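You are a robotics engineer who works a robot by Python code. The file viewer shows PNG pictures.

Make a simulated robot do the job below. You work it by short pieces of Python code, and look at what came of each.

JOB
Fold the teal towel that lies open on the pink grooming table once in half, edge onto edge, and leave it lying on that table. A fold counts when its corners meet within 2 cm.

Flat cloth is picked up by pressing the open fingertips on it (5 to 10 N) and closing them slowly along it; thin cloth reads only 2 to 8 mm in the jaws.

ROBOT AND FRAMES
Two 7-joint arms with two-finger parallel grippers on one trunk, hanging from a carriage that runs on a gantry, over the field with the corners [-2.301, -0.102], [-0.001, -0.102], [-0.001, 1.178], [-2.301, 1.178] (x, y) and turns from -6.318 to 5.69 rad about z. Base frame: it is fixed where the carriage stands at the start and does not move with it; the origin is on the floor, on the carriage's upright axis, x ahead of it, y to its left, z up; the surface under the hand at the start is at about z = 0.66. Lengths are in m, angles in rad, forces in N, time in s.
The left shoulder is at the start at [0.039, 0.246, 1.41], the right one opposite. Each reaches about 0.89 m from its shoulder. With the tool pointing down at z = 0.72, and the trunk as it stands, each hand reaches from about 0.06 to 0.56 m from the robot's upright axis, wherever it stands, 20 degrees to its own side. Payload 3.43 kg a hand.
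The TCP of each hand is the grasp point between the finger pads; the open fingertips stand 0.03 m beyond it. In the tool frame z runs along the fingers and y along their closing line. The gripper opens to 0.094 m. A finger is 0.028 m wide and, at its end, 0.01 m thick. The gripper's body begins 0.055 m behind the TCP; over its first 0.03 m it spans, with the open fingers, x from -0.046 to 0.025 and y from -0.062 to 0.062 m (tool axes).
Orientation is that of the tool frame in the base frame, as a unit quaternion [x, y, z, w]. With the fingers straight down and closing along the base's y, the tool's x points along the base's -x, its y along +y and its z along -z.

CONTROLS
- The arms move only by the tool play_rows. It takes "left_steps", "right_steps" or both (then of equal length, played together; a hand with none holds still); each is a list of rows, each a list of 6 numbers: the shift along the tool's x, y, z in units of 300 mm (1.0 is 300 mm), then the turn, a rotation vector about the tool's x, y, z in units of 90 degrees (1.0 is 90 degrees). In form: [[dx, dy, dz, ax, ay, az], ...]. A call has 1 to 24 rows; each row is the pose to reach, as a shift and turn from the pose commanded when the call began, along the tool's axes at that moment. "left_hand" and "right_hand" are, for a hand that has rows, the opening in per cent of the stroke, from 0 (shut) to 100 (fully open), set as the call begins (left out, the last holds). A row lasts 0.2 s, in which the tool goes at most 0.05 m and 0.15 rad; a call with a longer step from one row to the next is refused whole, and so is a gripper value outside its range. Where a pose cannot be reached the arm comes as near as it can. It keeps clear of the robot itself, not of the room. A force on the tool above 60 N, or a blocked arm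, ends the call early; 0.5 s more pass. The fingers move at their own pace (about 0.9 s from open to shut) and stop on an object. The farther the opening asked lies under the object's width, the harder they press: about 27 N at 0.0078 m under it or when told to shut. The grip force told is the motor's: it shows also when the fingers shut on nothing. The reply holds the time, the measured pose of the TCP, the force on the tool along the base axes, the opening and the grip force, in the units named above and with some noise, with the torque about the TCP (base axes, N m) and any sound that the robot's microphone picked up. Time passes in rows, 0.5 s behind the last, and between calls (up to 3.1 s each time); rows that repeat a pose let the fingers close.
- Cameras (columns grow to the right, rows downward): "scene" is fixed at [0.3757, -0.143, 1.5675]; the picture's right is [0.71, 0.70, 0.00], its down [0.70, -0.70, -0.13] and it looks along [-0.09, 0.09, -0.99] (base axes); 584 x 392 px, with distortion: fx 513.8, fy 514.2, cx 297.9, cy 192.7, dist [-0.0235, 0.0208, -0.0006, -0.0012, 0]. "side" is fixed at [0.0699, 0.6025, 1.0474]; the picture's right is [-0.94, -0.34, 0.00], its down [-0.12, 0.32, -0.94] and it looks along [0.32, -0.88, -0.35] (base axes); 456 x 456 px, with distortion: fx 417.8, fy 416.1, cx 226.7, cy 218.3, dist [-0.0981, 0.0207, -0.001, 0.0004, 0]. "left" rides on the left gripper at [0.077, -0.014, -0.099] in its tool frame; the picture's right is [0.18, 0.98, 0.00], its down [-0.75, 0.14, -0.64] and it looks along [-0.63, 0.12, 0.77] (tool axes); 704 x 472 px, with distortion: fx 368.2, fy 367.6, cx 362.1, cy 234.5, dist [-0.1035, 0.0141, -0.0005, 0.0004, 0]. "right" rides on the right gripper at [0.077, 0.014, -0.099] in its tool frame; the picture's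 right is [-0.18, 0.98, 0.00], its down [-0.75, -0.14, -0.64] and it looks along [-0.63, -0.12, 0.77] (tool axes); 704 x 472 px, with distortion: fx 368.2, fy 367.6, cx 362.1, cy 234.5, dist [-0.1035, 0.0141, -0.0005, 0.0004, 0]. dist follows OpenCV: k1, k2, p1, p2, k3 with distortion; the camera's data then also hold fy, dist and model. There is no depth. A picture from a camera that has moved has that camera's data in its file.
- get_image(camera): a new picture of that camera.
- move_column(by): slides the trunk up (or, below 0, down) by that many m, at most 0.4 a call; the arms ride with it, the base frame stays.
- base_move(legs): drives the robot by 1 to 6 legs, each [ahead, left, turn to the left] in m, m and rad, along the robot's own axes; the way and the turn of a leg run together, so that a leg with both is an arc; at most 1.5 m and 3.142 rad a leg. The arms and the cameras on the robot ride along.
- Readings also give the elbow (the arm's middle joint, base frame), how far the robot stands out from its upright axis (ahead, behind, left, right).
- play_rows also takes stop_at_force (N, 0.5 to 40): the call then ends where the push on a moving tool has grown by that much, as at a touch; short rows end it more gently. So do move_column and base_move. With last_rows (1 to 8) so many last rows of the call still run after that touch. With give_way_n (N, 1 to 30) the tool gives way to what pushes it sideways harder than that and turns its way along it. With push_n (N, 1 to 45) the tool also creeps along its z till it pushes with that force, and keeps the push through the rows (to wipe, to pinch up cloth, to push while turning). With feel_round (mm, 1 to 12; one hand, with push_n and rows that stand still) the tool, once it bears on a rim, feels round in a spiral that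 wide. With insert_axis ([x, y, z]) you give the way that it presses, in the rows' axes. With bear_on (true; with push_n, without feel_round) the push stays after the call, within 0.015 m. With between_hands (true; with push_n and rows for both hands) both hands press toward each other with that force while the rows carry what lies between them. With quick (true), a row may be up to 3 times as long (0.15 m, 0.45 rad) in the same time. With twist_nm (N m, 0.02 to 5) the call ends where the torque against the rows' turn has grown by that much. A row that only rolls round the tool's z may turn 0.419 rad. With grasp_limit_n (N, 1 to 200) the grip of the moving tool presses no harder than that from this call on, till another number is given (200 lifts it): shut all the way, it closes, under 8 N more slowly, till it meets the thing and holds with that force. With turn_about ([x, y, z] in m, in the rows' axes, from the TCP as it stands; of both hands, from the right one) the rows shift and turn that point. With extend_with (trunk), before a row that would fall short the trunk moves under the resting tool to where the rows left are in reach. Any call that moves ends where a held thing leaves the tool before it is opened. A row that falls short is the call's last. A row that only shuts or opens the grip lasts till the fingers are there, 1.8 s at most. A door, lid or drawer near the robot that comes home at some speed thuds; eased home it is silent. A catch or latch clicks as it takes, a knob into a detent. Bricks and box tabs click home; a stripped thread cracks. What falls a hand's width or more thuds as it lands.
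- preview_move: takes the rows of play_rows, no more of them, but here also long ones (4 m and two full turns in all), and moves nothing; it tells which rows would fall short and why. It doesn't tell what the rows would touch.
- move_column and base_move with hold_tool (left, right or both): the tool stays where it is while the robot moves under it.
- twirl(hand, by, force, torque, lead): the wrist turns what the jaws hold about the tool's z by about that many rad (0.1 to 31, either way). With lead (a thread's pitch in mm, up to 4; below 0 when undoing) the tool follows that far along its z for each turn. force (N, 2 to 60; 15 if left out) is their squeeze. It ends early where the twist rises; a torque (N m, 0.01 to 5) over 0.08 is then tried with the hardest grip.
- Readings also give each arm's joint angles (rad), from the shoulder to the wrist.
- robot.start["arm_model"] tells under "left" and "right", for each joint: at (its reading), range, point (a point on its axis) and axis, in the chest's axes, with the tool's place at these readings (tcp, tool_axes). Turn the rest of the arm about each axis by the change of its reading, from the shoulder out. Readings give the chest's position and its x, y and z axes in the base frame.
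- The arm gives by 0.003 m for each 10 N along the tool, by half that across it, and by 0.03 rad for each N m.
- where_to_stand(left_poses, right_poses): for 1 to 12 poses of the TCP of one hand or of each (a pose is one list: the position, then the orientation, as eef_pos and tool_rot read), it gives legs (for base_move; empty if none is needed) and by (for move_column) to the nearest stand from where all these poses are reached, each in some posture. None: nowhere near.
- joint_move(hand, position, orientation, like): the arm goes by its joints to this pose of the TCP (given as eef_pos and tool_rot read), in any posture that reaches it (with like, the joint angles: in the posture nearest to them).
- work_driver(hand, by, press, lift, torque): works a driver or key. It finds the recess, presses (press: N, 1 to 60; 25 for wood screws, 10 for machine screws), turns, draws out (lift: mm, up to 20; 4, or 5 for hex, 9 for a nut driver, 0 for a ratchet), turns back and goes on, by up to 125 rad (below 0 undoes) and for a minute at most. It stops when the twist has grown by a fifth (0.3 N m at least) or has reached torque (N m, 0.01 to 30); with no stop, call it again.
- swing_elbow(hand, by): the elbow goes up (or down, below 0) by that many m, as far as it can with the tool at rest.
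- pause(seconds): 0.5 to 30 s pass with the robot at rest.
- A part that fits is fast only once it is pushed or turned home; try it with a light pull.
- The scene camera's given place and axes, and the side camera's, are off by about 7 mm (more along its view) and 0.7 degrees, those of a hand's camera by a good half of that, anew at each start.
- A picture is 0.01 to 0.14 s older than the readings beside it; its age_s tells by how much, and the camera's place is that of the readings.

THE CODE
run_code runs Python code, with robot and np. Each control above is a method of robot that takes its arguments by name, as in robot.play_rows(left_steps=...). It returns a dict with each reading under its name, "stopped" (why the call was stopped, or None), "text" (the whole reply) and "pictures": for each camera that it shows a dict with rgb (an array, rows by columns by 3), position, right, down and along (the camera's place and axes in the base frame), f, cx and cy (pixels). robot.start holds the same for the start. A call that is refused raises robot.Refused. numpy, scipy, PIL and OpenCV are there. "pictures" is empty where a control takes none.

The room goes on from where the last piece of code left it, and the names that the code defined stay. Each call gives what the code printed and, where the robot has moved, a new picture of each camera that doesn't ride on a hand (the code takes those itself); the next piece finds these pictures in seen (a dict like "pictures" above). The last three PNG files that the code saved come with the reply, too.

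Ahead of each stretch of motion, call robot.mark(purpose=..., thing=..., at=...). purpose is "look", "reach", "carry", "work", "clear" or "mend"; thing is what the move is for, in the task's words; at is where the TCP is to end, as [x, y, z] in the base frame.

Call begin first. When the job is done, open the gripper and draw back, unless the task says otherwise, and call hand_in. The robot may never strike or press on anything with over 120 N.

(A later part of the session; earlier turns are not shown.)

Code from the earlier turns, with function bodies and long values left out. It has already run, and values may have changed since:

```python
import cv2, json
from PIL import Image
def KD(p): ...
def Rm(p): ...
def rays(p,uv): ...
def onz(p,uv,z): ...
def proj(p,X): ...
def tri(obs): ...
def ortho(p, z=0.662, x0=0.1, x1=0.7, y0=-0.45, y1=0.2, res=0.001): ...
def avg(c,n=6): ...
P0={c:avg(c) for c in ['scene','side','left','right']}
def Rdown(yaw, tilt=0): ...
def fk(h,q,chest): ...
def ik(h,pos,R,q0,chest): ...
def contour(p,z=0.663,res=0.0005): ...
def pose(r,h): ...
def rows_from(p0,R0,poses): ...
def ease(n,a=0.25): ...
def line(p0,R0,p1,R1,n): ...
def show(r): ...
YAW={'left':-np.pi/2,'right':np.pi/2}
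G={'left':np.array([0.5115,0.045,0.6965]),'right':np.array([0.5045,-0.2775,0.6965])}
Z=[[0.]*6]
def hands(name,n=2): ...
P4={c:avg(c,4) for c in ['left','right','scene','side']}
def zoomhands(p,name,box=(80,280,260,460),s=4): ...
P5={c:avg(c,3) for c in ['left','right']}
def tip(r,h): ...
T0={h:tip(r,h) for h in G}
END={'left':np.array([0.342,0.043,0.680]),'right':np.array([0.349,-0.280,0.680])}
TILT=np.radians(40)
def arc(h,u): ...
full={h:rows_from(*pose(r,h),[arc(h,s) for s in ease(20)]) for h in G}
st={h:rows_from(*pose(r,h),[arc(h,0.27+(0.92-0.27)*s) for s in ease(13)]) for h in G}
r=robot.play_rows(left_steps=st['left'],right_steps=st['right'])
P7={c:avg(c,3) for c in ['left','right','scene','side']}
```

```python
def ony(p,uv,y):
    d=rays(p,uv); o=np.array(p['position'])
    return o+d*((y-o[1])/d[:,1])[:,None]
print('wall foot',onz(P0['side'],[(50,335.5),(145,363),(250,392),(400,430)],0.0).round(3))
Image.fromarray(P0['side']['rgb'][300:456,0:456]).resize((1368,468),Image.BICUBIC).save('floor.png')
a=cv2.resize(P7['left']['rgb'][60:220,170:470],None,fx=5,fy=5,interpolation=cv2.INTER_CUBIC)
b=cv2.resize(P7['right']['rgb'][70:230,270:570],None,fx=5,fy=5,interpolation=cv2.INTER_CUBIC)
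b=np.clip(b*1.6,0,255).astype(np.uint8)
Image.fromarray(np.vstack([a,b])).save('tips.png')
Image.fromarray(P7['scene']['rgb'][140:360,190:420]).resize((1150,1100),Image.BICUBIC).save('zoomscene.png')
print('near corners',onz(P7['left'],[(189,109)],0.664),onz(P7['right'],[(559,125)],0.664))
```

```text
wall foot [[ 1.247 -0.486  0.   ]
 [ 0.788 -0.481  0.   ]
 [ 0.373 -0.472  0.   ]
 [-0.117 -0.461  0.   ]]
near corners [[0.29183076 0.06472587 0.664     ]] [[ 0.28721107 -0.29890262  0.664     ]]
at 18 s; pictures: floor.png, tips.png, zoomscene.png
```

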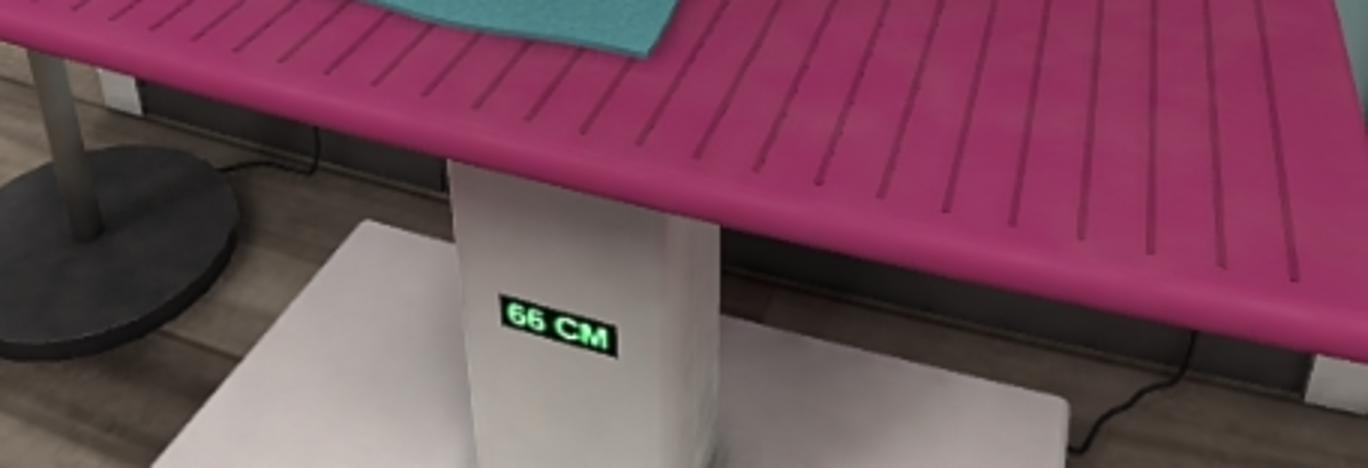

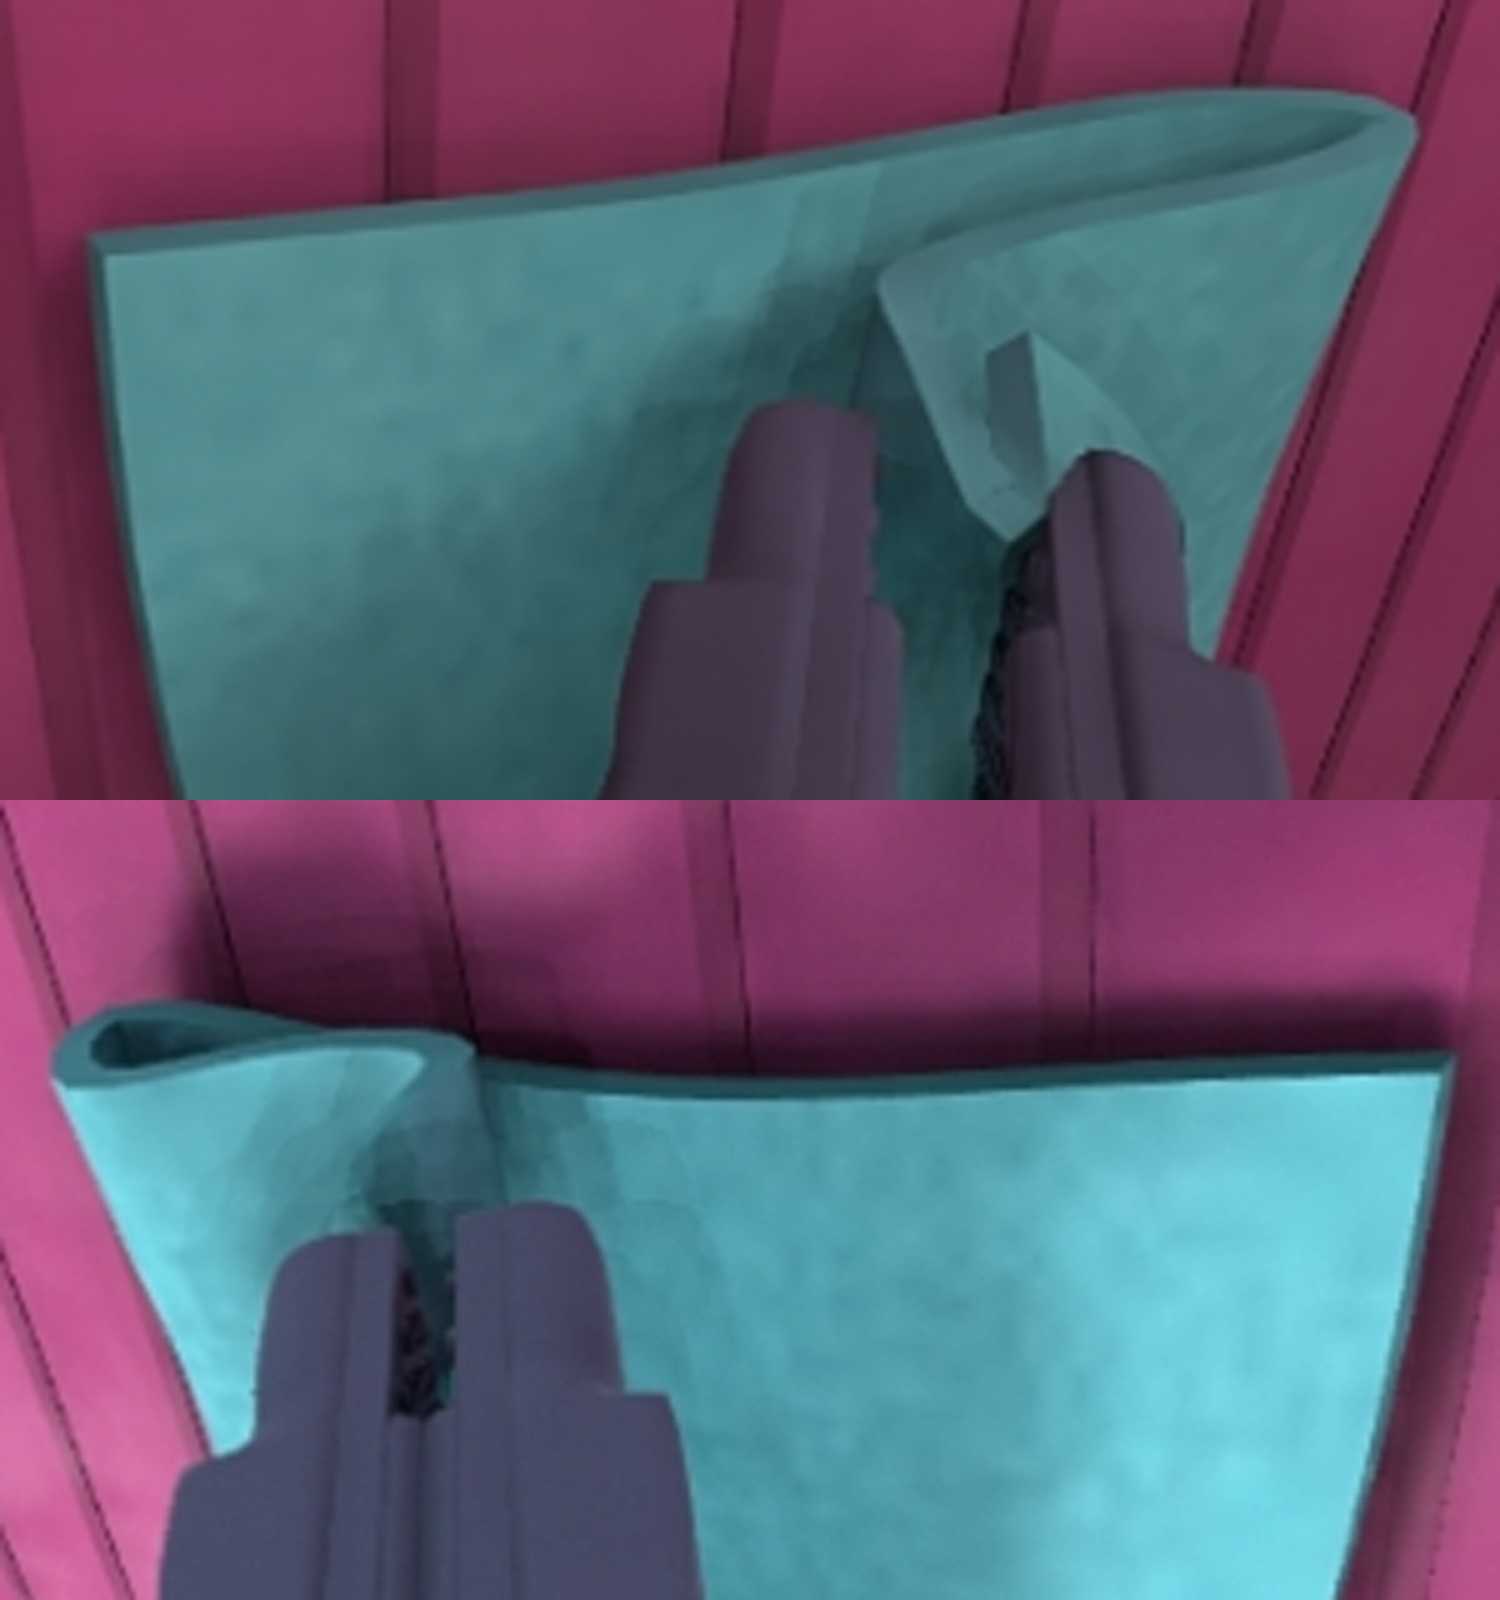

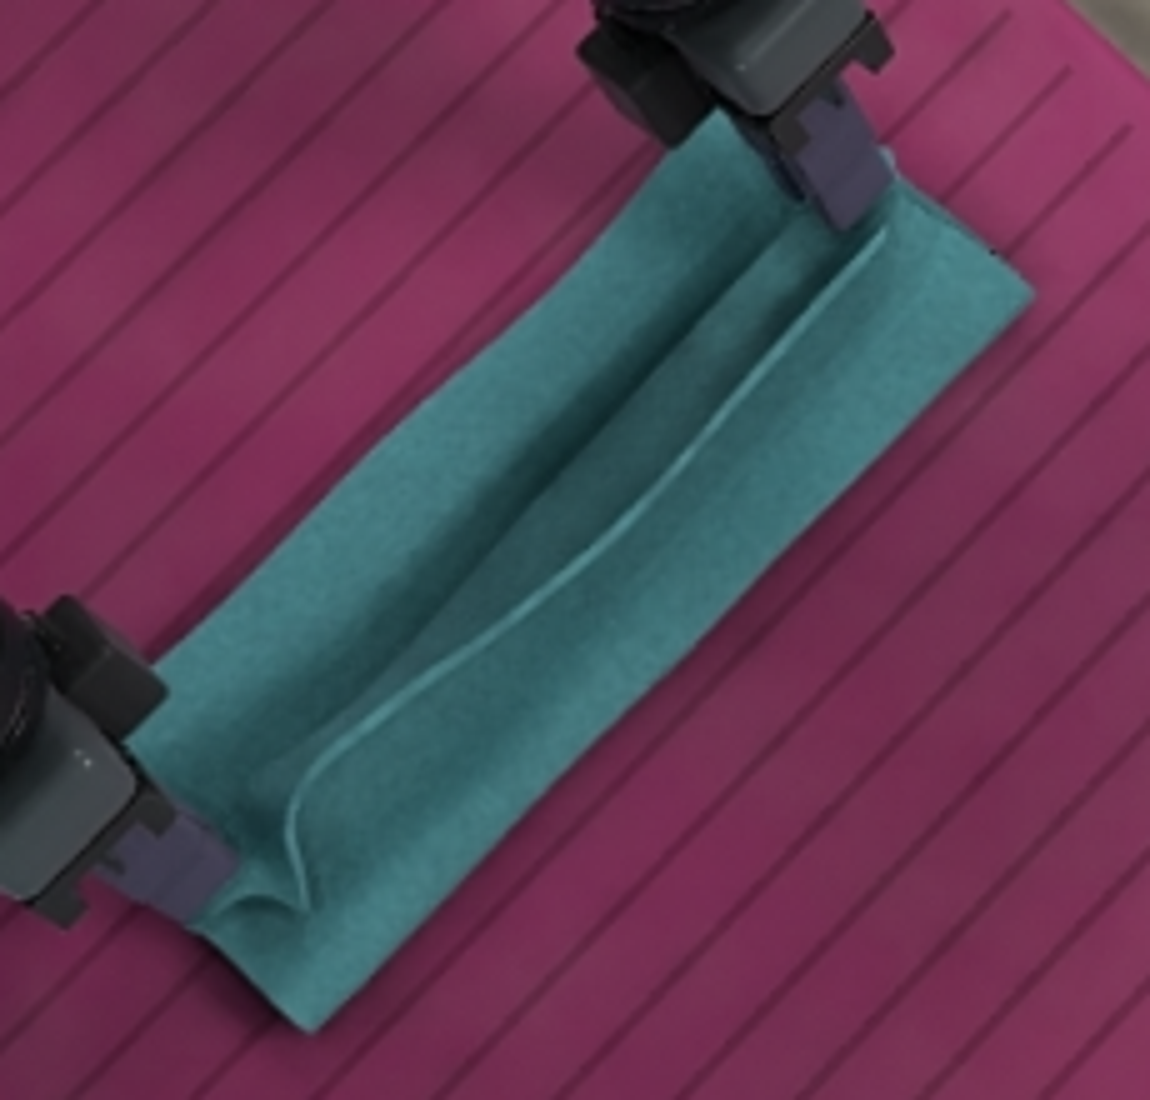

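```python
def corr(p,du,dv):
    q=dict(p); q['cx']=p['cx']+du; q['cy']=p['cy']+dv; return q
CO={'left':(-4.5,-0.7),'right':(8,6)}
L=corr(P7['left'],*CO['left']); Rr=corr(P7['right'],*CO['right']); S=P7['side']; C=P7['scene']
zl=lambda x,y:(170+x/5-.4,60+y/5-.4); zr=lambda x,y:(270+x/5-.4,70+(y-800)/5-.4)
zs=lambda x,y:(80+x/6-.4,190+y/6-.4); zc=lambda x,y:(190+x/5-.4,140+y/5-.4)
for n,a,b in(('near',(98,245),(778,750)),('crease',(1400,122),(355,660)),('bend',(895,275),(578,672)),('apex',(1005,520),(612,575)),('corner',(1012,345),(578,618))):
    X,e=tri([(L,zl(*a)),(S,zs(*b))]); print(n,X.round(4),e, ony(L,[zl(*a)],0.064).round(4))
print('right')
for n,a,b in(('crease',(62,1060),(315,1030)),('bend',(455,1050),(200,930))):
    X,e=tri([(Rr,zr(*a)),(C,zc(*b))]); print(n,X.round(4),e, ony(Rr,[zr(*a)],-0.298).round(4))
print(onz(Rr,[zr(1448,1075)],0.664),onz(Rr,[zr(62,1060),zr(455,1050)],0.668))
print('scene corner right',onz(C,[zc(305,910)],0.69),onz(C,[zc(305,910)],0.675))
print('scene mid edge',onz(C,[zc(620,530)],0.70),'base',onz(C,[zc(560,478)],0.675))
print('scene creases',onz(C,[zc(315,1030),zc(1035,293)],0.667),'near',onz(P4['scene'],[(198.5,296),(342.5,149.5)],0.664))
```

```text
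near [0.2935 0.0651 0.6653] [array([ 1.4, -0.5]), array([0.3, 0. ])] [[0.2937 0.064  0.663 ]]
crease [0.4246 0.0674 0.6671] [array([0.5, 0.3]), array([0.1, 0.1])] [[0.4358 0.064  0.6585]]
bend [0.3567 0.0587 0.6724] [array([1.5, 0.4]), array([0.3, 0.3])] [[0.3477 0.064  0.6823]]
apex [0.3476 0.0526 0.7018] [array([2.7, 1.1]), array([0.4, 0.5])] [[0.332 0.064 0.716]]
corner [0.3543 0.0611 0.6914] [array([2.6, 0.9]), array([0.4, 0.5])] [[0.3491 0.064  0.6953]]
right
crease [ 0.4226 -0.2971  0.6761] [array([-5.1, -5.5]), array([ 0.6, -2.2])] [[ 0.4107 -0.298   0.6827]]
bend [ 0.3707 -0.3018  0.6739] [array([-6.9, -7.2]), array([ 0.4, -2.5])] [[ 0.369  -0.298   0.6725]]
[[ 0.28992434 -0.30079832  0.664     ]] [[ 0.43138542 -0.28973239  0.668     ]
 [ 0.37316566 -0.29569195  0.668     ]]
scene corner right [[ 0.39345749 -0.27296771  0.69      ]] [[ 0.39376103 -0.27518938  0.675     ]]
scene mid edge [[ 0.37928864 -0.10922026  0.7       ]] base [[ 0.35203151 -0.11013714  0.675     ]]
scene creases [[ 0.42491921 -0.30209192  0.667     ]
 [ 0.42510035  0.05468553  0.667     ]] near [[ 0.29916068 -0.31001774  0.664     ]
 [ 0.29592795  0.05068738  0.664     ]]
at 18 s; pictures: none, as the robot has not moved
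```

```python
def track(h,q,poses,ch=np.array([0,0,1.289])):
    q=np.array(q,float); out=[]
    for p,R in poses:
        q,e=ik(h,np.array(p),R,q,ch); out.append(fk(h,q,ch)[2][3])
    return q,np.array(out)
for h,q in(('right',[0.035,0.093,0.099,1.552,-0.579,-1.386,-1.086]),('left',[0.293,0.08,-0.583,1.354,-0.632,-1.361,-0.368])):
    q,e=track(h,q,[arc(h,u) for u in np.linspace(0.27,0.92,25)]); print(h,q.round(2),e[-1].round(3))
def tp(h,t,tilt):
    R=Rdown(YAW[h],np.radians(tilt)); return np.array(t)-R.apply([0,0,0.03]),R
TG={'left':[0.327,0.041,0.684],'right':[0.341,-0.279,0.681]}
for tl in(40,50):
  for h in G:
    a=tp(h,TG[h],tl); b=tp(h,np.array(TG[h])+[-0.04,0,0.05],tl)
    q,e=track(h,r[h+'_joint angles'],line(*pose(r,h),*a,6)+line(*a,*b,6)); print(tl,h,q.round(2),e[5].round(3),e[-1].round(3))
st={h:rows_from(*pose(r,h),line(*pose(r,h),*tp(h,TG[h],48),6)) for h in G}
print(robot.preview_move(left_steps=st['left'],right_steps=st['right']))
```

```text
right [-0.57  0.31 -0.13  1.91  0.01 -0.67 -1.24] [-0.109 -0.347  1.001]
left [ 0.75  0.4  -2.05  1.74  0.33 -1.32  0.12] [0.25  0.353 1.043]
40 left [ 0.96  0.24 -2.44  1.91  0.56 -1.56  0.28] [0.269 0.324 1.05 ] [0.3   0.306 1.078]
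40 right [-0.78  0.38 -0.14  2.08  0.13 -0.59 -1.25] [-0.117 -0.355  1.008] [-0.161 -0.368  1.043]
50 left [ 1.02  0.08 -2.55  1.86  0.16 -1.69  0.81] [0.305 0.256 1.076] [0.316 0.255 1.09 ]
50 right [-0.82  0.36 -0.17  2.01  0.22 -0.32 -1.31] [-0.128 -0.347  1.011] [-0.172 -0.359  1.048]
{'stopped': None, 'text': 'every row is in reach', 'every row is in reach': '', 'pictures': {}}
at 18 s; pictures: scene, side
```

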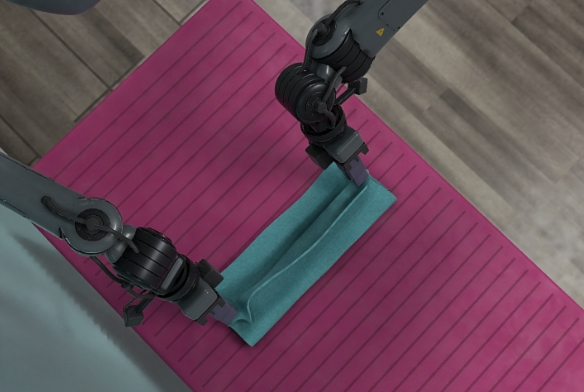

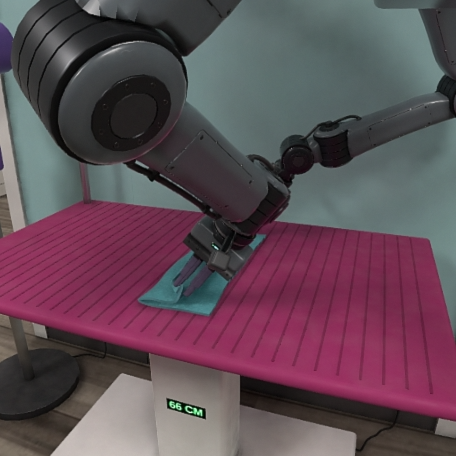

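```python
robot.mark(purpose='work',thing='teal towel, lay the edge on the near edge',at=tp('left',TG['left'],48)[0].round(3).tolist())
r=robot.play_rows(left_steps=st['left'],right_steps=st['right']); show(r)
print({h:tip(r,h).round(4) for h in G})
def look(n=3):
    p={c:avg(c,n) for c in ['left','right','scene','side']}
    a=cv2.resize(p['left']['rgb'][20:300,170:540],None,fx=2,fy=2,interpolation=cv2.INTER_CUBIC)
    b=cv2.resize(p['right']['rgb'][20:300,200:570],None,fx=2,fy=2,interpolation=cv2.INTER_CUBIC)
    b=np.clip(b*1.4,0,255).astype(np.uint8)
    Image.fromarray(np.hstack([a,b])).save('tips.png')
    Image.fromarray(p['side']['rgb'][200:330,100:300]).resize((1200,780),Image.BICUBIC).save('zoomside.png')
    Image.fromarray(ortho(p['scene'],0.668,0.25,0.48,-0.36,0.12,0.0004)).save('ortho.png')
    return p
P8=look()
```

```text
left pos [0.3041, 0.0394, 0.7056] rot [0.647, 0.646, 0.288, 0.286] F [-0.5, -0.2, 1.1] T [0.04, 0.08, -0.03] w 0.0036 g 27.5 elbow [0.2924, 0.2712, 1.0627] q [0.915, 0.124, -2.545, 1.628, 0.646, -1.477, 0.319]
right pos [0.321, -0.2794, 0.7011] rot [0.647, -0.646, 0.286, -0.287] F [-0.1, -0.2, 0.3] T [-0.02, 0.07, 0.03] w 0.003 g 26.7 elbow [-0.1283, -0.3503, 1.0104] q [-0.628, 0.33, -0.195, 1.803, 0.169, -0.332, -1.278]
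stopped None chest [-0.0007, 0.0002, 1.2889] out [0.375, 0.202, 0.342, 0.42] t 19.3
{'left': array([0.3264, 0.0395, 0.6855]), 'right': array([ 0.3432, -0.2793,  0.6809])}
at 20 s; pictures: scene, side, tips.png, zoomside.png, ortho.png
```

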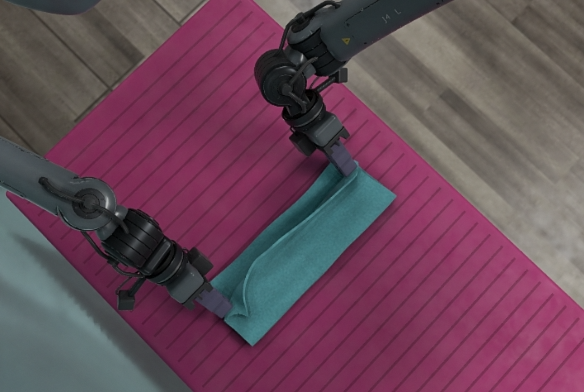

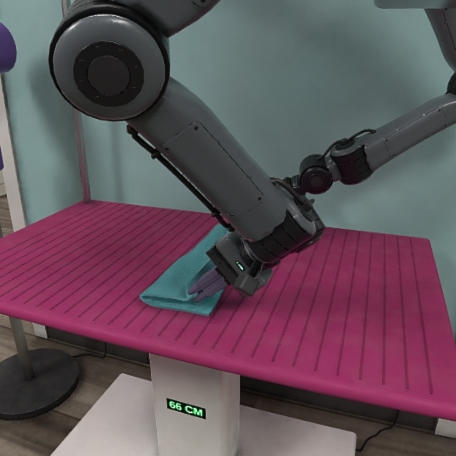

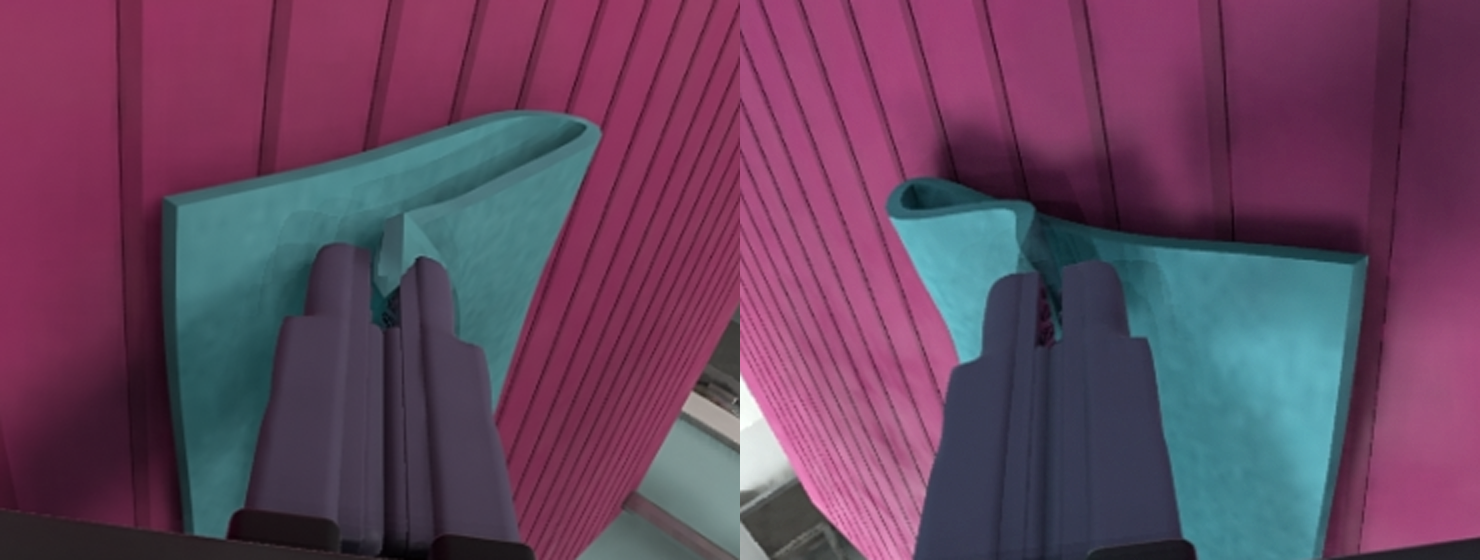

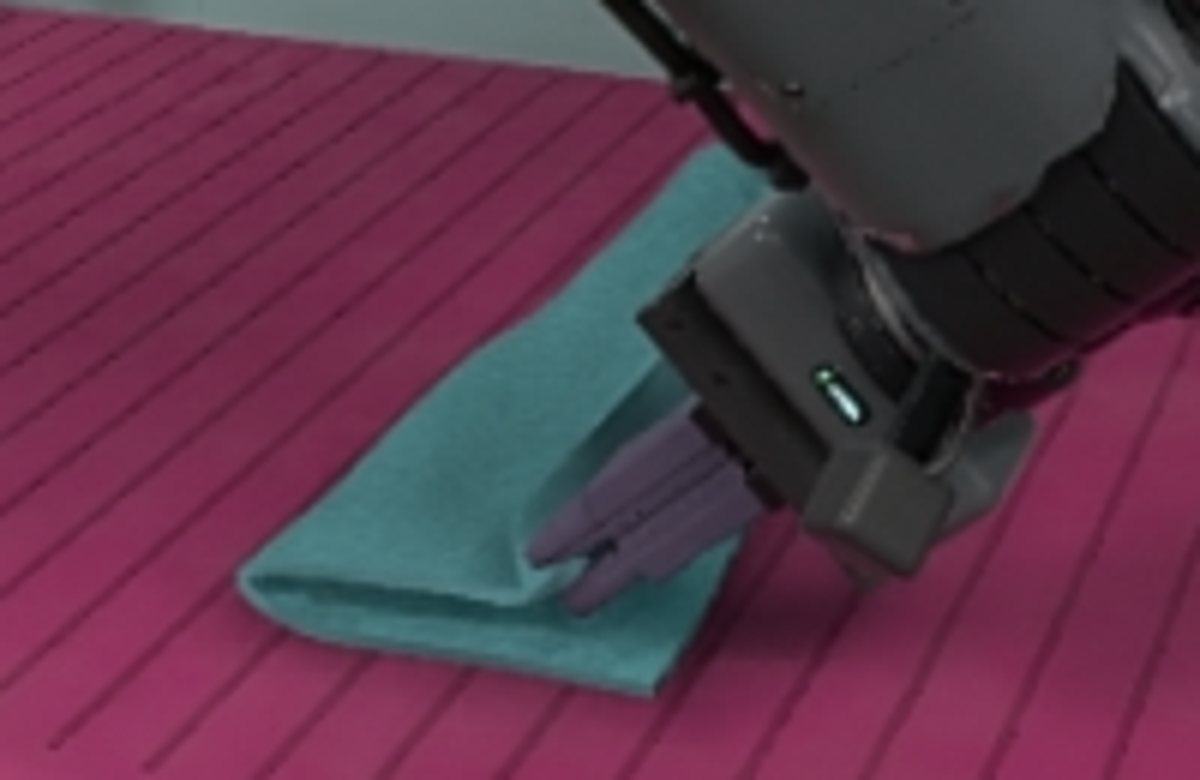

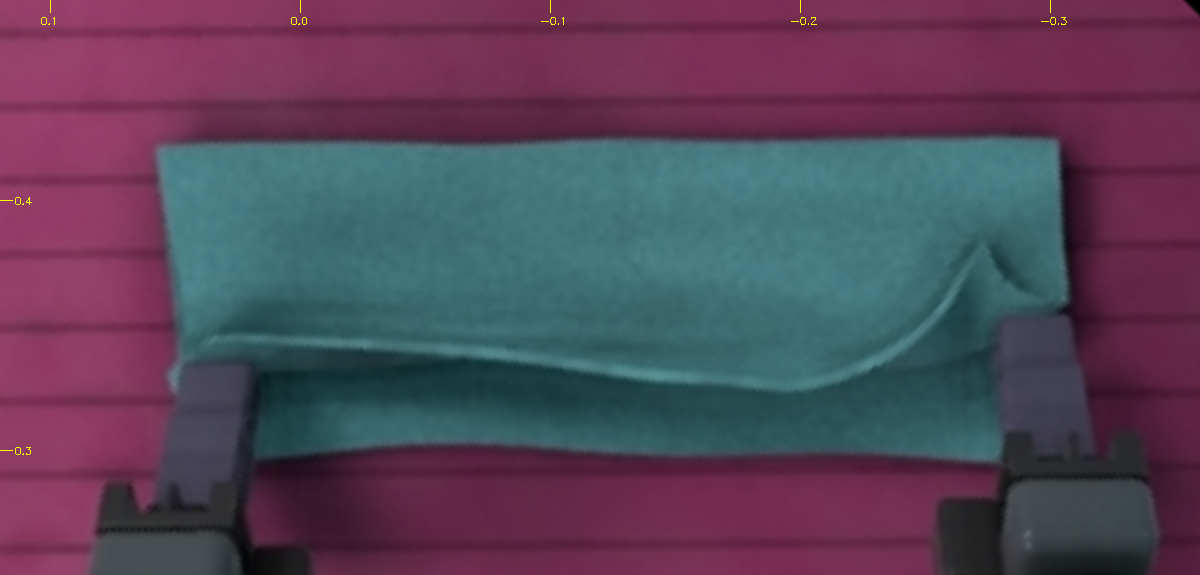

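```python
def retreat(h,n=10):
    t0=tip(r,h); out=[pose(r,h)]*3
    c1=t0+np.array([-0.055,0,0.035]); t1=np.array([0.268,t0[1],0.775])
    for s in ease(n,0.35):
        t=(1-s)**2*t0+2*s*(1-s)*c1+s*s*t1
        out.append(tp(h,t,48-16*s*s))
    return out
RT={h:retreat(h) for h in G}
for h in G:
    q,e=track(h,r[h+'_joint angles'],RT[h]); print(h,q.round(2),e[:,1].min().round(3),e[:,1].max().round(3),e[-1].round(3))
    if h=='right': ymin=e[:,1].min()
st={h:rows_from(*pose(r,h),RT[h]) for h in G}
pv=robot.preview_move(left_steps=st['left'],right_steps=st['right'])['text']; print(pv)
if ymin>-0.385 and 'every row' in pv:
    robot.mark(purpose='clear',thing='teal towel',at=RT['left'][-1][0].round(3).tolist())
    r=robot.play_rows(left_steps=st['left'],right_steps=st['right'],left_hand=32,right_hand=27); show(r)
    P9=look()
```

```text
left [ 0.82  0.44 -2.11  2.1   0.32 -1.59  0.16] 0.265 0.367 [0.26  0.367 1.06 ]
right [-0.88  0.45 -0.08  2.29  0.03 -0.84 -1.14] -0.39 -0.35 [-0.176 -0.39   1.069]
every row is in reach
at 20 s; pictures: scene, side
```

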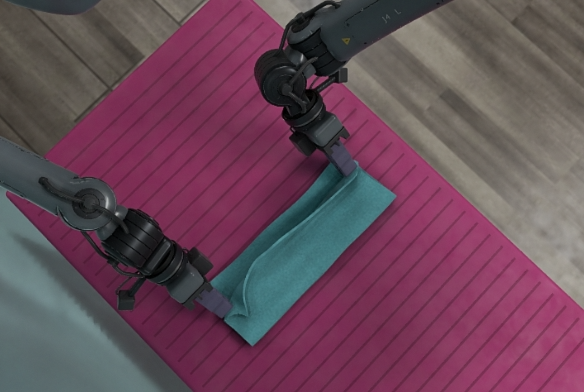

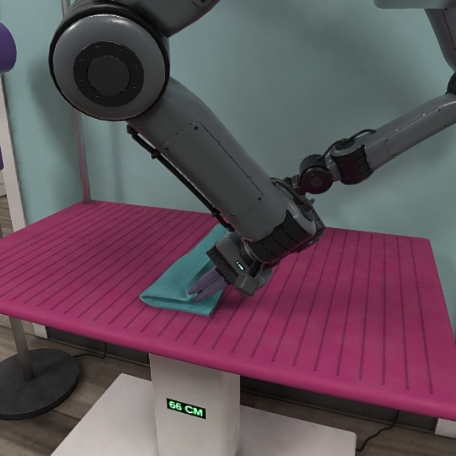

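```python
def retreat(h,n=8):
    t0=tip(r,h); out=[pose(r,h)]*3
    c1=t0+np.array([-0.045,0,0.03]); t1=np.array([0.283,t0[1]+(0.012 if h=='right' else 0),0.752])
    for s in ease(n,0.35):
        t=(1-s)**2*t0+2*s*(1-s)*c1+s*s*t1
        out.append(tp(h,t,48))
    return out
RT={h:retreat(h) for h in G}
for h in G:
    q,e=track(h,r[h+'_joint angles'],RT[h]); print(h,q.round(2),e[:,1].min().round(3),e[:,1].max().round(3),e[-1].round(3))
    if h=='right': ymin=e[:,1].min()
st={h:rows_from(*pose(r,h),RT[h]) for h in G}
pv=robot.preview_move(left_steps=st['left'],right_steps=st['right'])['text']; print(pv)
if ymin>-0.375 and 'every row' in pv:
    robot.mark(purpose='clear',thing='teal towel',at=RT['left'][-1][0].round(3).tolist())
    r=robot.play_rows(left_steps=st['left'],right_steps=st['right'],left_hand=32,right_hand=27); show(r)
    P9=look()
```

```text
left [ 1.05  0.1  -2.53  1.93  0.26 -1.71  0.69] 0.26 0.269 [0.32  0.264 1.097]
right [-0.89  0.36 -0.18  2.11  0.25 -0.38 -1.34] -0.359 -0.351 [-0.188 -0.359  1.063]
every row is in reach
left pos [0.2608, 0.0418, 0.7706] rot [0.646, 0.645, 0.287, 0.291] F [0.1, 0.6, -0.5] T [0.02, 0.02, -0.03] w 0.0294 g 0.1 elbow [0.3181, 0.2683, 1.0987] q [1.04, 0.122, -2.505, 1.934, 0.15, -1.7, 0.777]
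right pos [0.2584, -0.2676, 0.7735] rot [-0.645, 0.645, -0.29, 0.289] F [-1.1, 0.5, 0.2] T [-0.02, 0.0, -0.02] w 0.0259 g 0.0 elbow [-0.1928, -0.3563, 1.0649] q [-0.895, 0.349, -0.171, 2.114, 0.243, -0.372, -1.342]
stopped None chest [-0.0007, 0.0003, 1.2886] out [0.403, 0.269, 0.341, 0.427] t 22.9
at 23 s; pictures: scene, side, tips.png, zoomside.png, ortho.png
```

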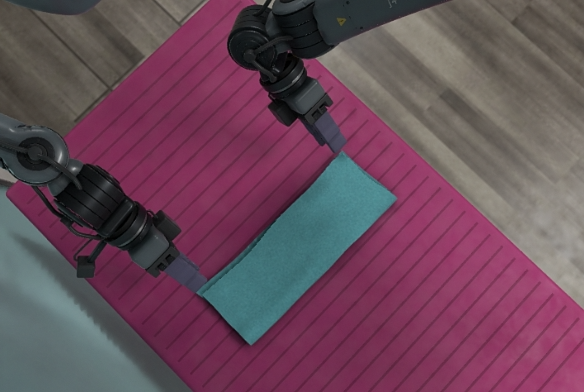

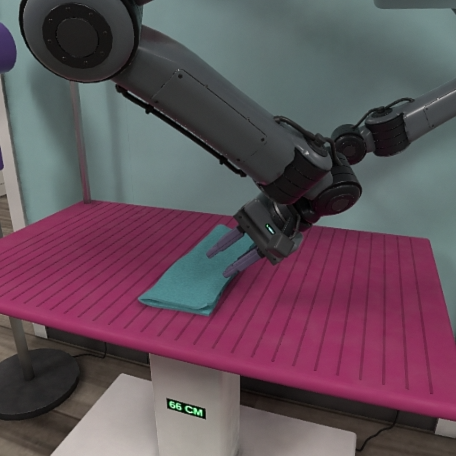

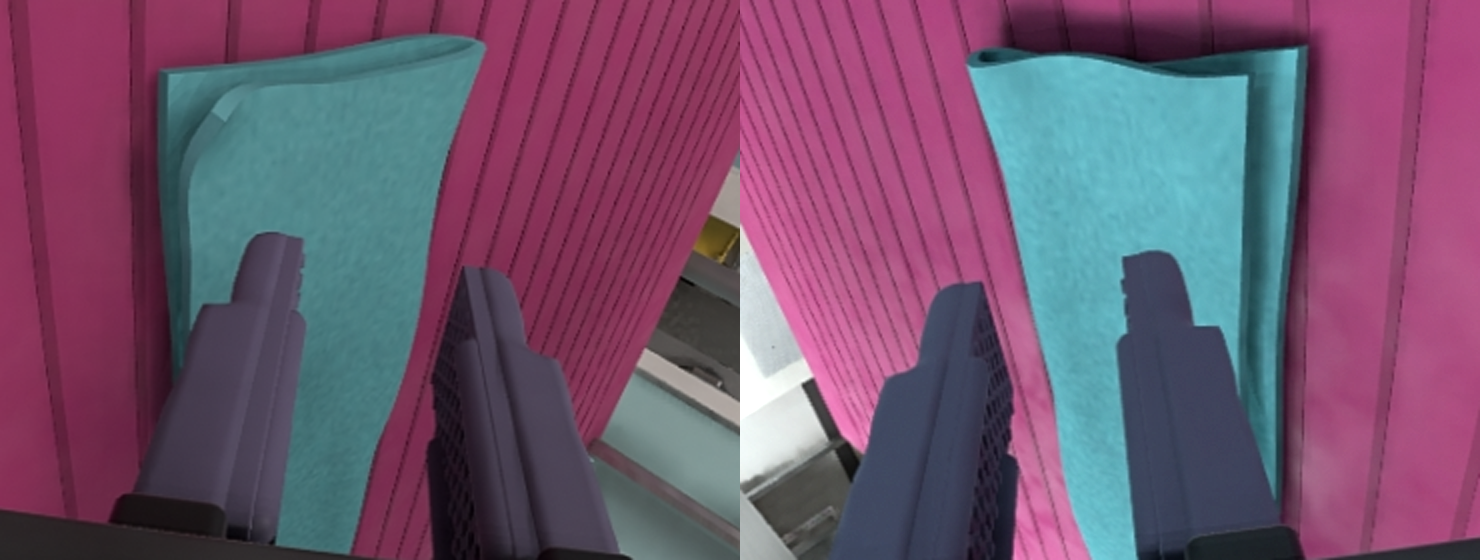

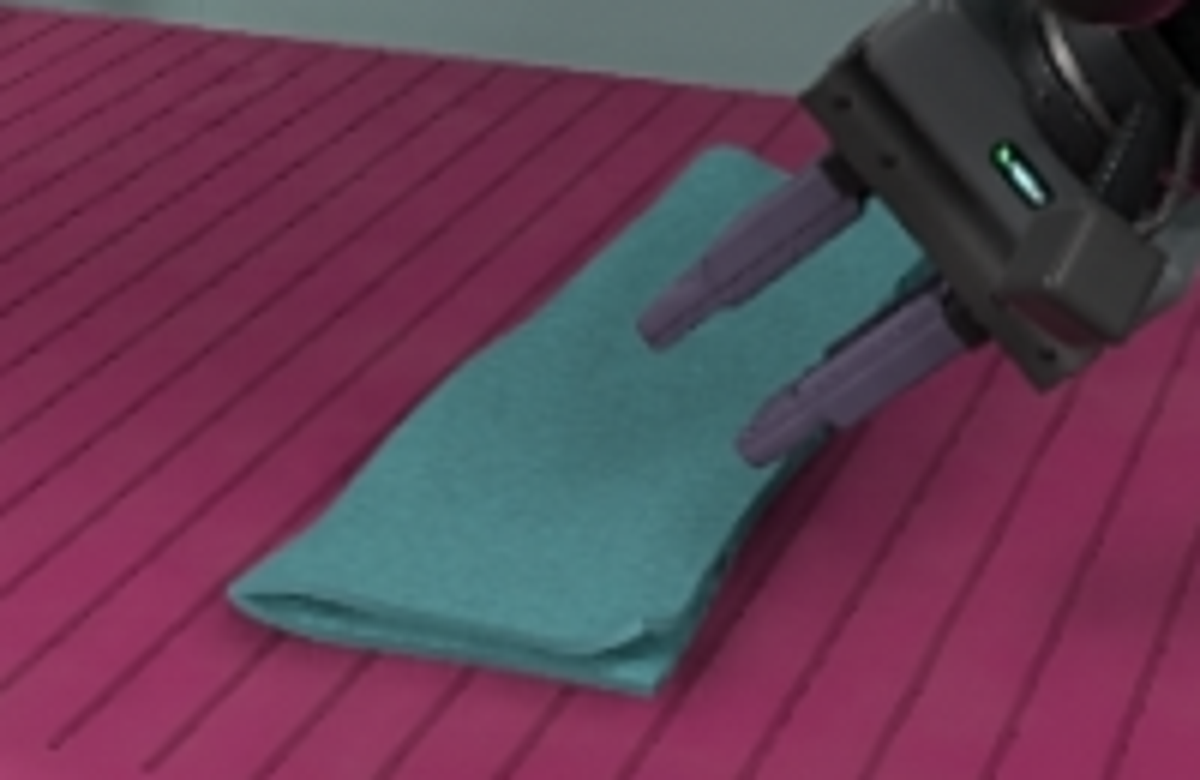

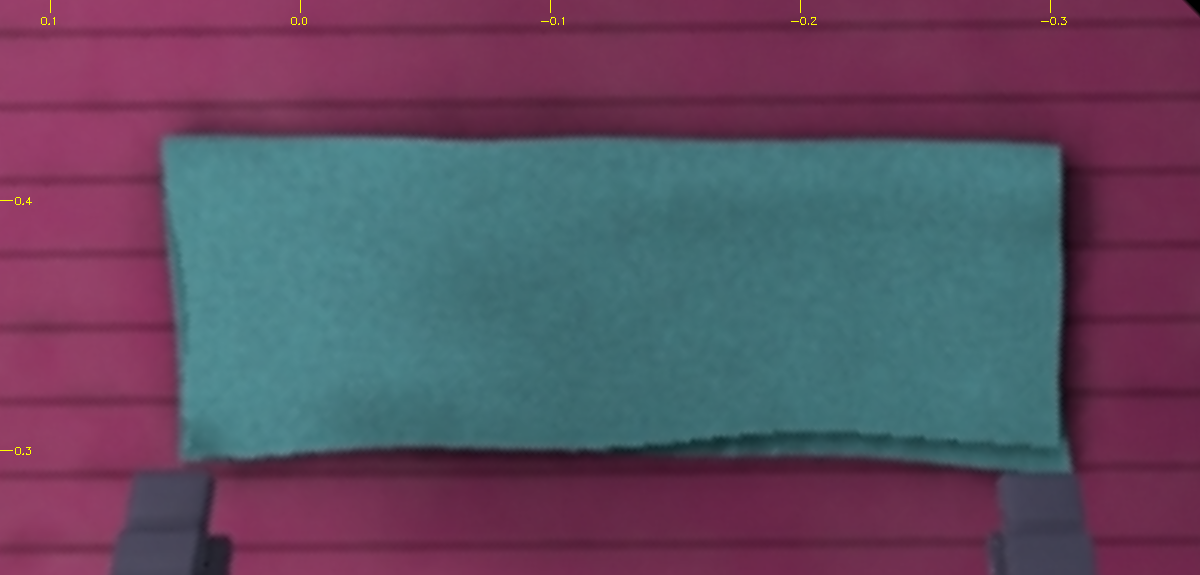

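```python
P10={c:avg(c,8) for c in ['left','right','scene','side']}
def crop(p,x0,y0,w,h,s,g=1.3):
    im=cv2.resize(p['rgb'][y0:y0+h,x0:x0+w],None,fx=s,fy=s,interpolation=cv2.INTER_CUBIC)
    return np.clip(im*g,0,255).astype(np.uint8)
top=np.hstack([crop(P10['left'],235,35,90,80,8),crop(P10['right'],410,25,90,80,8)])
bot=np.hstack([crop(P10['side'],185,290,36,32,20),crop(P10['scene'],325,138,36,32,20)])
Image.fromarray(np.vstack([top,bot])).save('corners.png')
```

```text
at 23 s; pictures: corners.png
```

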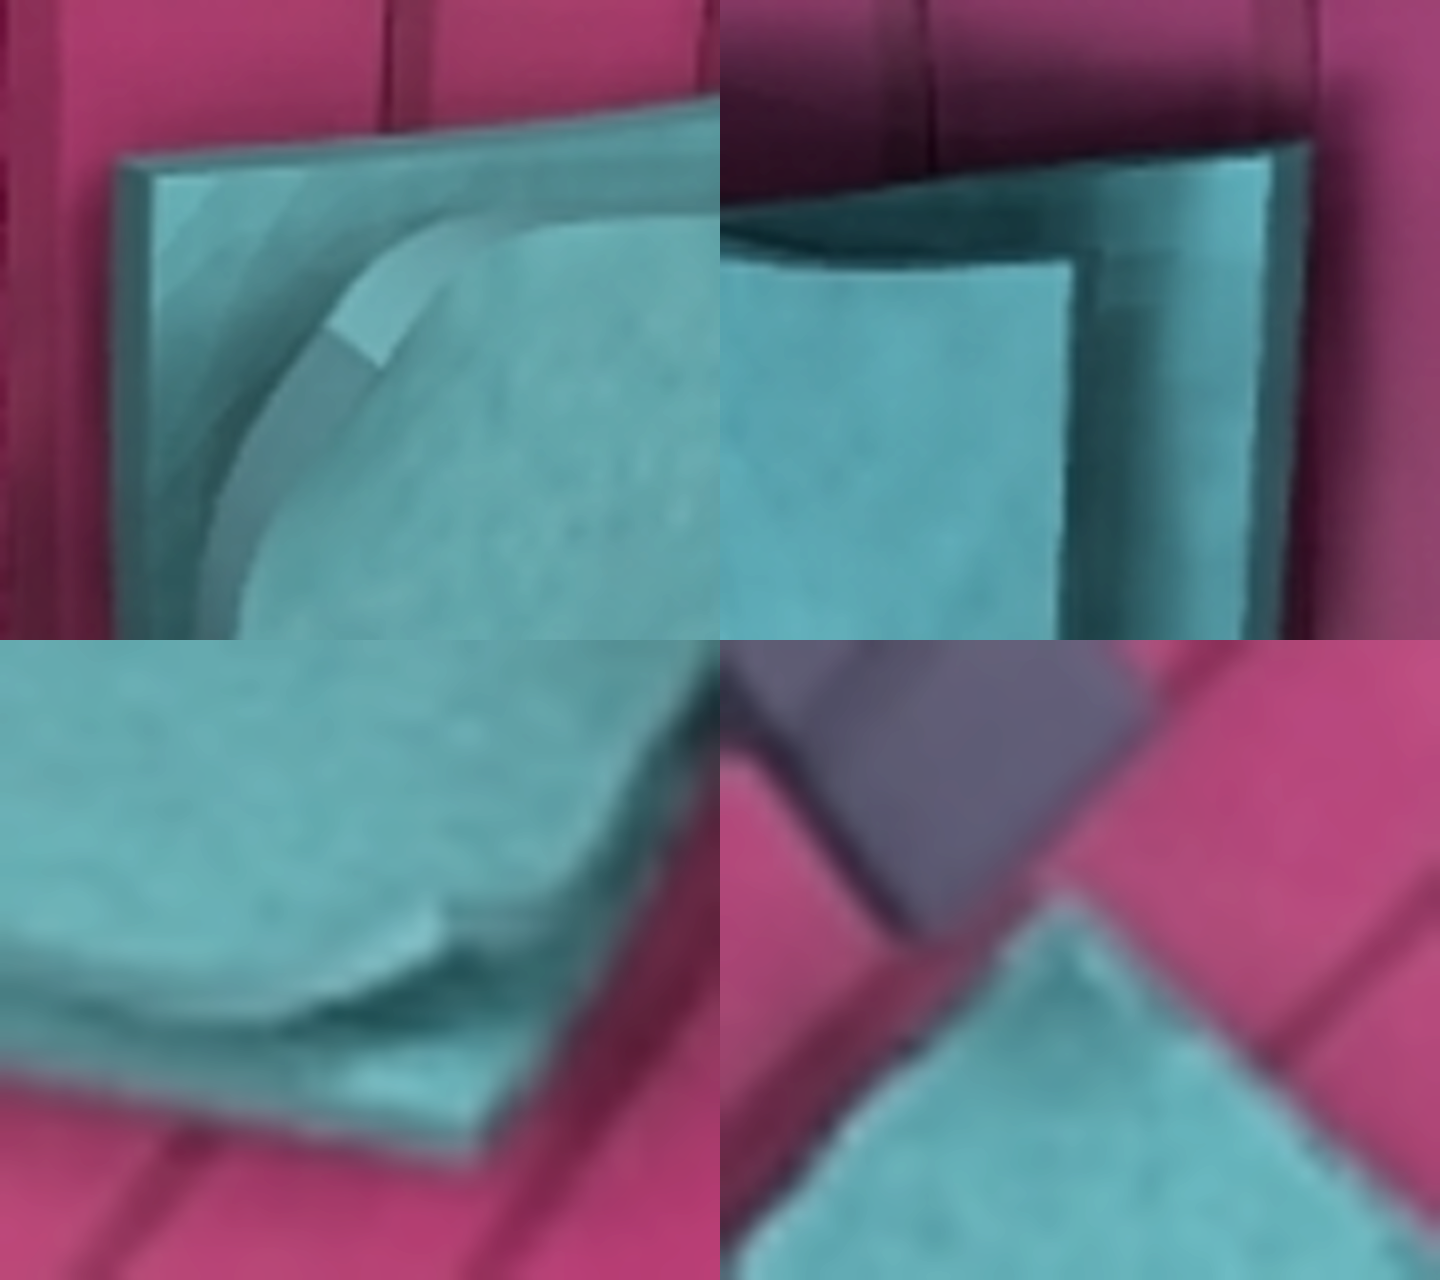

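```python
L=corr(P10['left'],*CO['left']); Rr=corr(P10['right'],*CO['right']); S=P10['side']; C=P10['scene']
zl=lambda x,y:(235+x/8-.5,35+y/8-.5); zr=lambda x,y:(410+(x-720)/8-.5,25+y/8-.5)
zs=lambda x,y:(185+x/20-.5,290+(y-640)/20-.5); zc=lambda x,y:(325+(x-720)/20-.5,138+(y-640)/20-.5)
b,e=tri([(L,zl(135,168)),(S,zs(482,1145))]); print(b.round(4),e)
t,e=tri([(L,zl(354,345)),(S,zs(442,925))]); print(t.round(4),e)
print('left',(t-b).round(4),np.linalg.norm(t-b))
br=onz(Rr,[zr(1270,158)],0.664)[0]
for z in(0.668,0.670,0.673):
    tr=onz(Rr,[zr(1072,262)],z)[0]; print('right',(tr-br).round(4),np.linalg.norm(tr-br))
```

```text
[0.296  0.0613 0.6613] [array([2.1, 0.5]), array([0.5, 0.5])]
[0.3023 0.054  0.6767] [array([2.2, 0.6]), array([0.4, 0.5])]
left [ 0.0063 -0.0073  0.0154] 0.018166000896201965
right [0.0126 0.006  0.004 ] 0.014523200197817544
right [0.011  0.0054 0.006 ] 0.013622800161147426
right [0.0086 0.0044 0.009 ] 0.013184873572772045
at 23 s; pictures: none, as the robot has not moved
```

```python
h='left'; t0=tip(r,h); path=[]
c1=np.array([0.312,0.043,0.735]); t1=np.array([0.309,0.047,0.688])
for s in ease(9,0.3)**1.0:
    t=(1-s)**2*t0+2*s*(1-s)*c1+s*s*t1
    path.append(tp(h,t,48*(1-s)))
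path+= [tp(h,[0.3075,0.0485,0.681],0),tp(h,[0.3055,0.0505,0.675],0),tp(h,[0.3045,0.0515,0.6715],0)]
q,e=track(h,r[h+'_joint angles'],path); print(q.round(2),e.round(3)[::3])
stl=rows_from(*pose(r,h),path)
pv=robot.preview_move(left_steps=stl)['text']; print(pv)
if 'every row' in pv:
    robot.mark(purpose='work',thing='teal towel, pat the curled corner flat',at=[0.3045,0.0515,0.699])
    r=robot.play_rows(left_steps=stl,left_hand=0); show(r)
    r=robot.play_rows(left_steps=Z*3,push_n=3); show(r)
    P11=look()
```

```text
[-0.08  0.12 -0.54  1.63 -0.72 -1.48 -0.3 ] [[0.317 0.28  1.094]
 [0.205 0.39  1.029]
 [0.044 0.293 0.952]
 [0.039 0.262 0.949]]
every row is in reach
left pos [0.304, 0.0505, 0.7013] rot [0.707, 0.707, -0.002, -0.001] F [0.6, -0.2, -0.1] T [0.01, -0.03, 0.02] w 0.0 g 21.5 elbow [0.0304, 0.2657, 0.9511] q [-0.108, 0.112, -0.555, 1.646, -0.499, -1.487, -0.508]
right pos [0.2584, -0.2675, 0.7734] rot [-0.645, 0.645, -0.29, 0.289] F [-0.8, -0.4, -0.2] T [-0.02, 0.02, 0.01] w 0.0259 g 0.0 elbow [-0.1906, -0.3524, 1.0644] q [-0.894, 0.349, -0.171, 2.112, 0.243, -0.372, -1.342]
stopped None chest [-0.0006, 0.0003, 1.2888] out [0.358, 0.269, 0.337, 0.426] t 25.8
left pos [0.3041, 0.052, 0.6997] rot [0.707, 0.707, -0.002, -0.001] F [0.5, 0.6, 0.2] T [0.0, -0.02, -0.04] w 0.0 g 21.2 elbow [0.0282, 0.2659, 0.9489] q [-0.106, 0.113, -0.56, 1.639, -0.497, -1.48, -0.504]
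right pos [0.2584, -0.2676, 0.7735] rot [-0.645, 0.645, -0.29, 0.289] F [-0.3, -0.2, 0.7] T [-0.03, 0.0, 0.0] w 0.0259 g 0.0 elbow [-0.1906, -0.3524, 1.0644] q [-0.894, 0.349, -0.171, 2.112, 0.243, -0.372, -1.342]
stopped None chest [-0.0006, 0.0003, 1.2888] out [0.358, 0.269, 0.338, 0.427] t 26.7
at 27 s; pictures: scene, side, tips.png, zoomside.png, ortho.png
```

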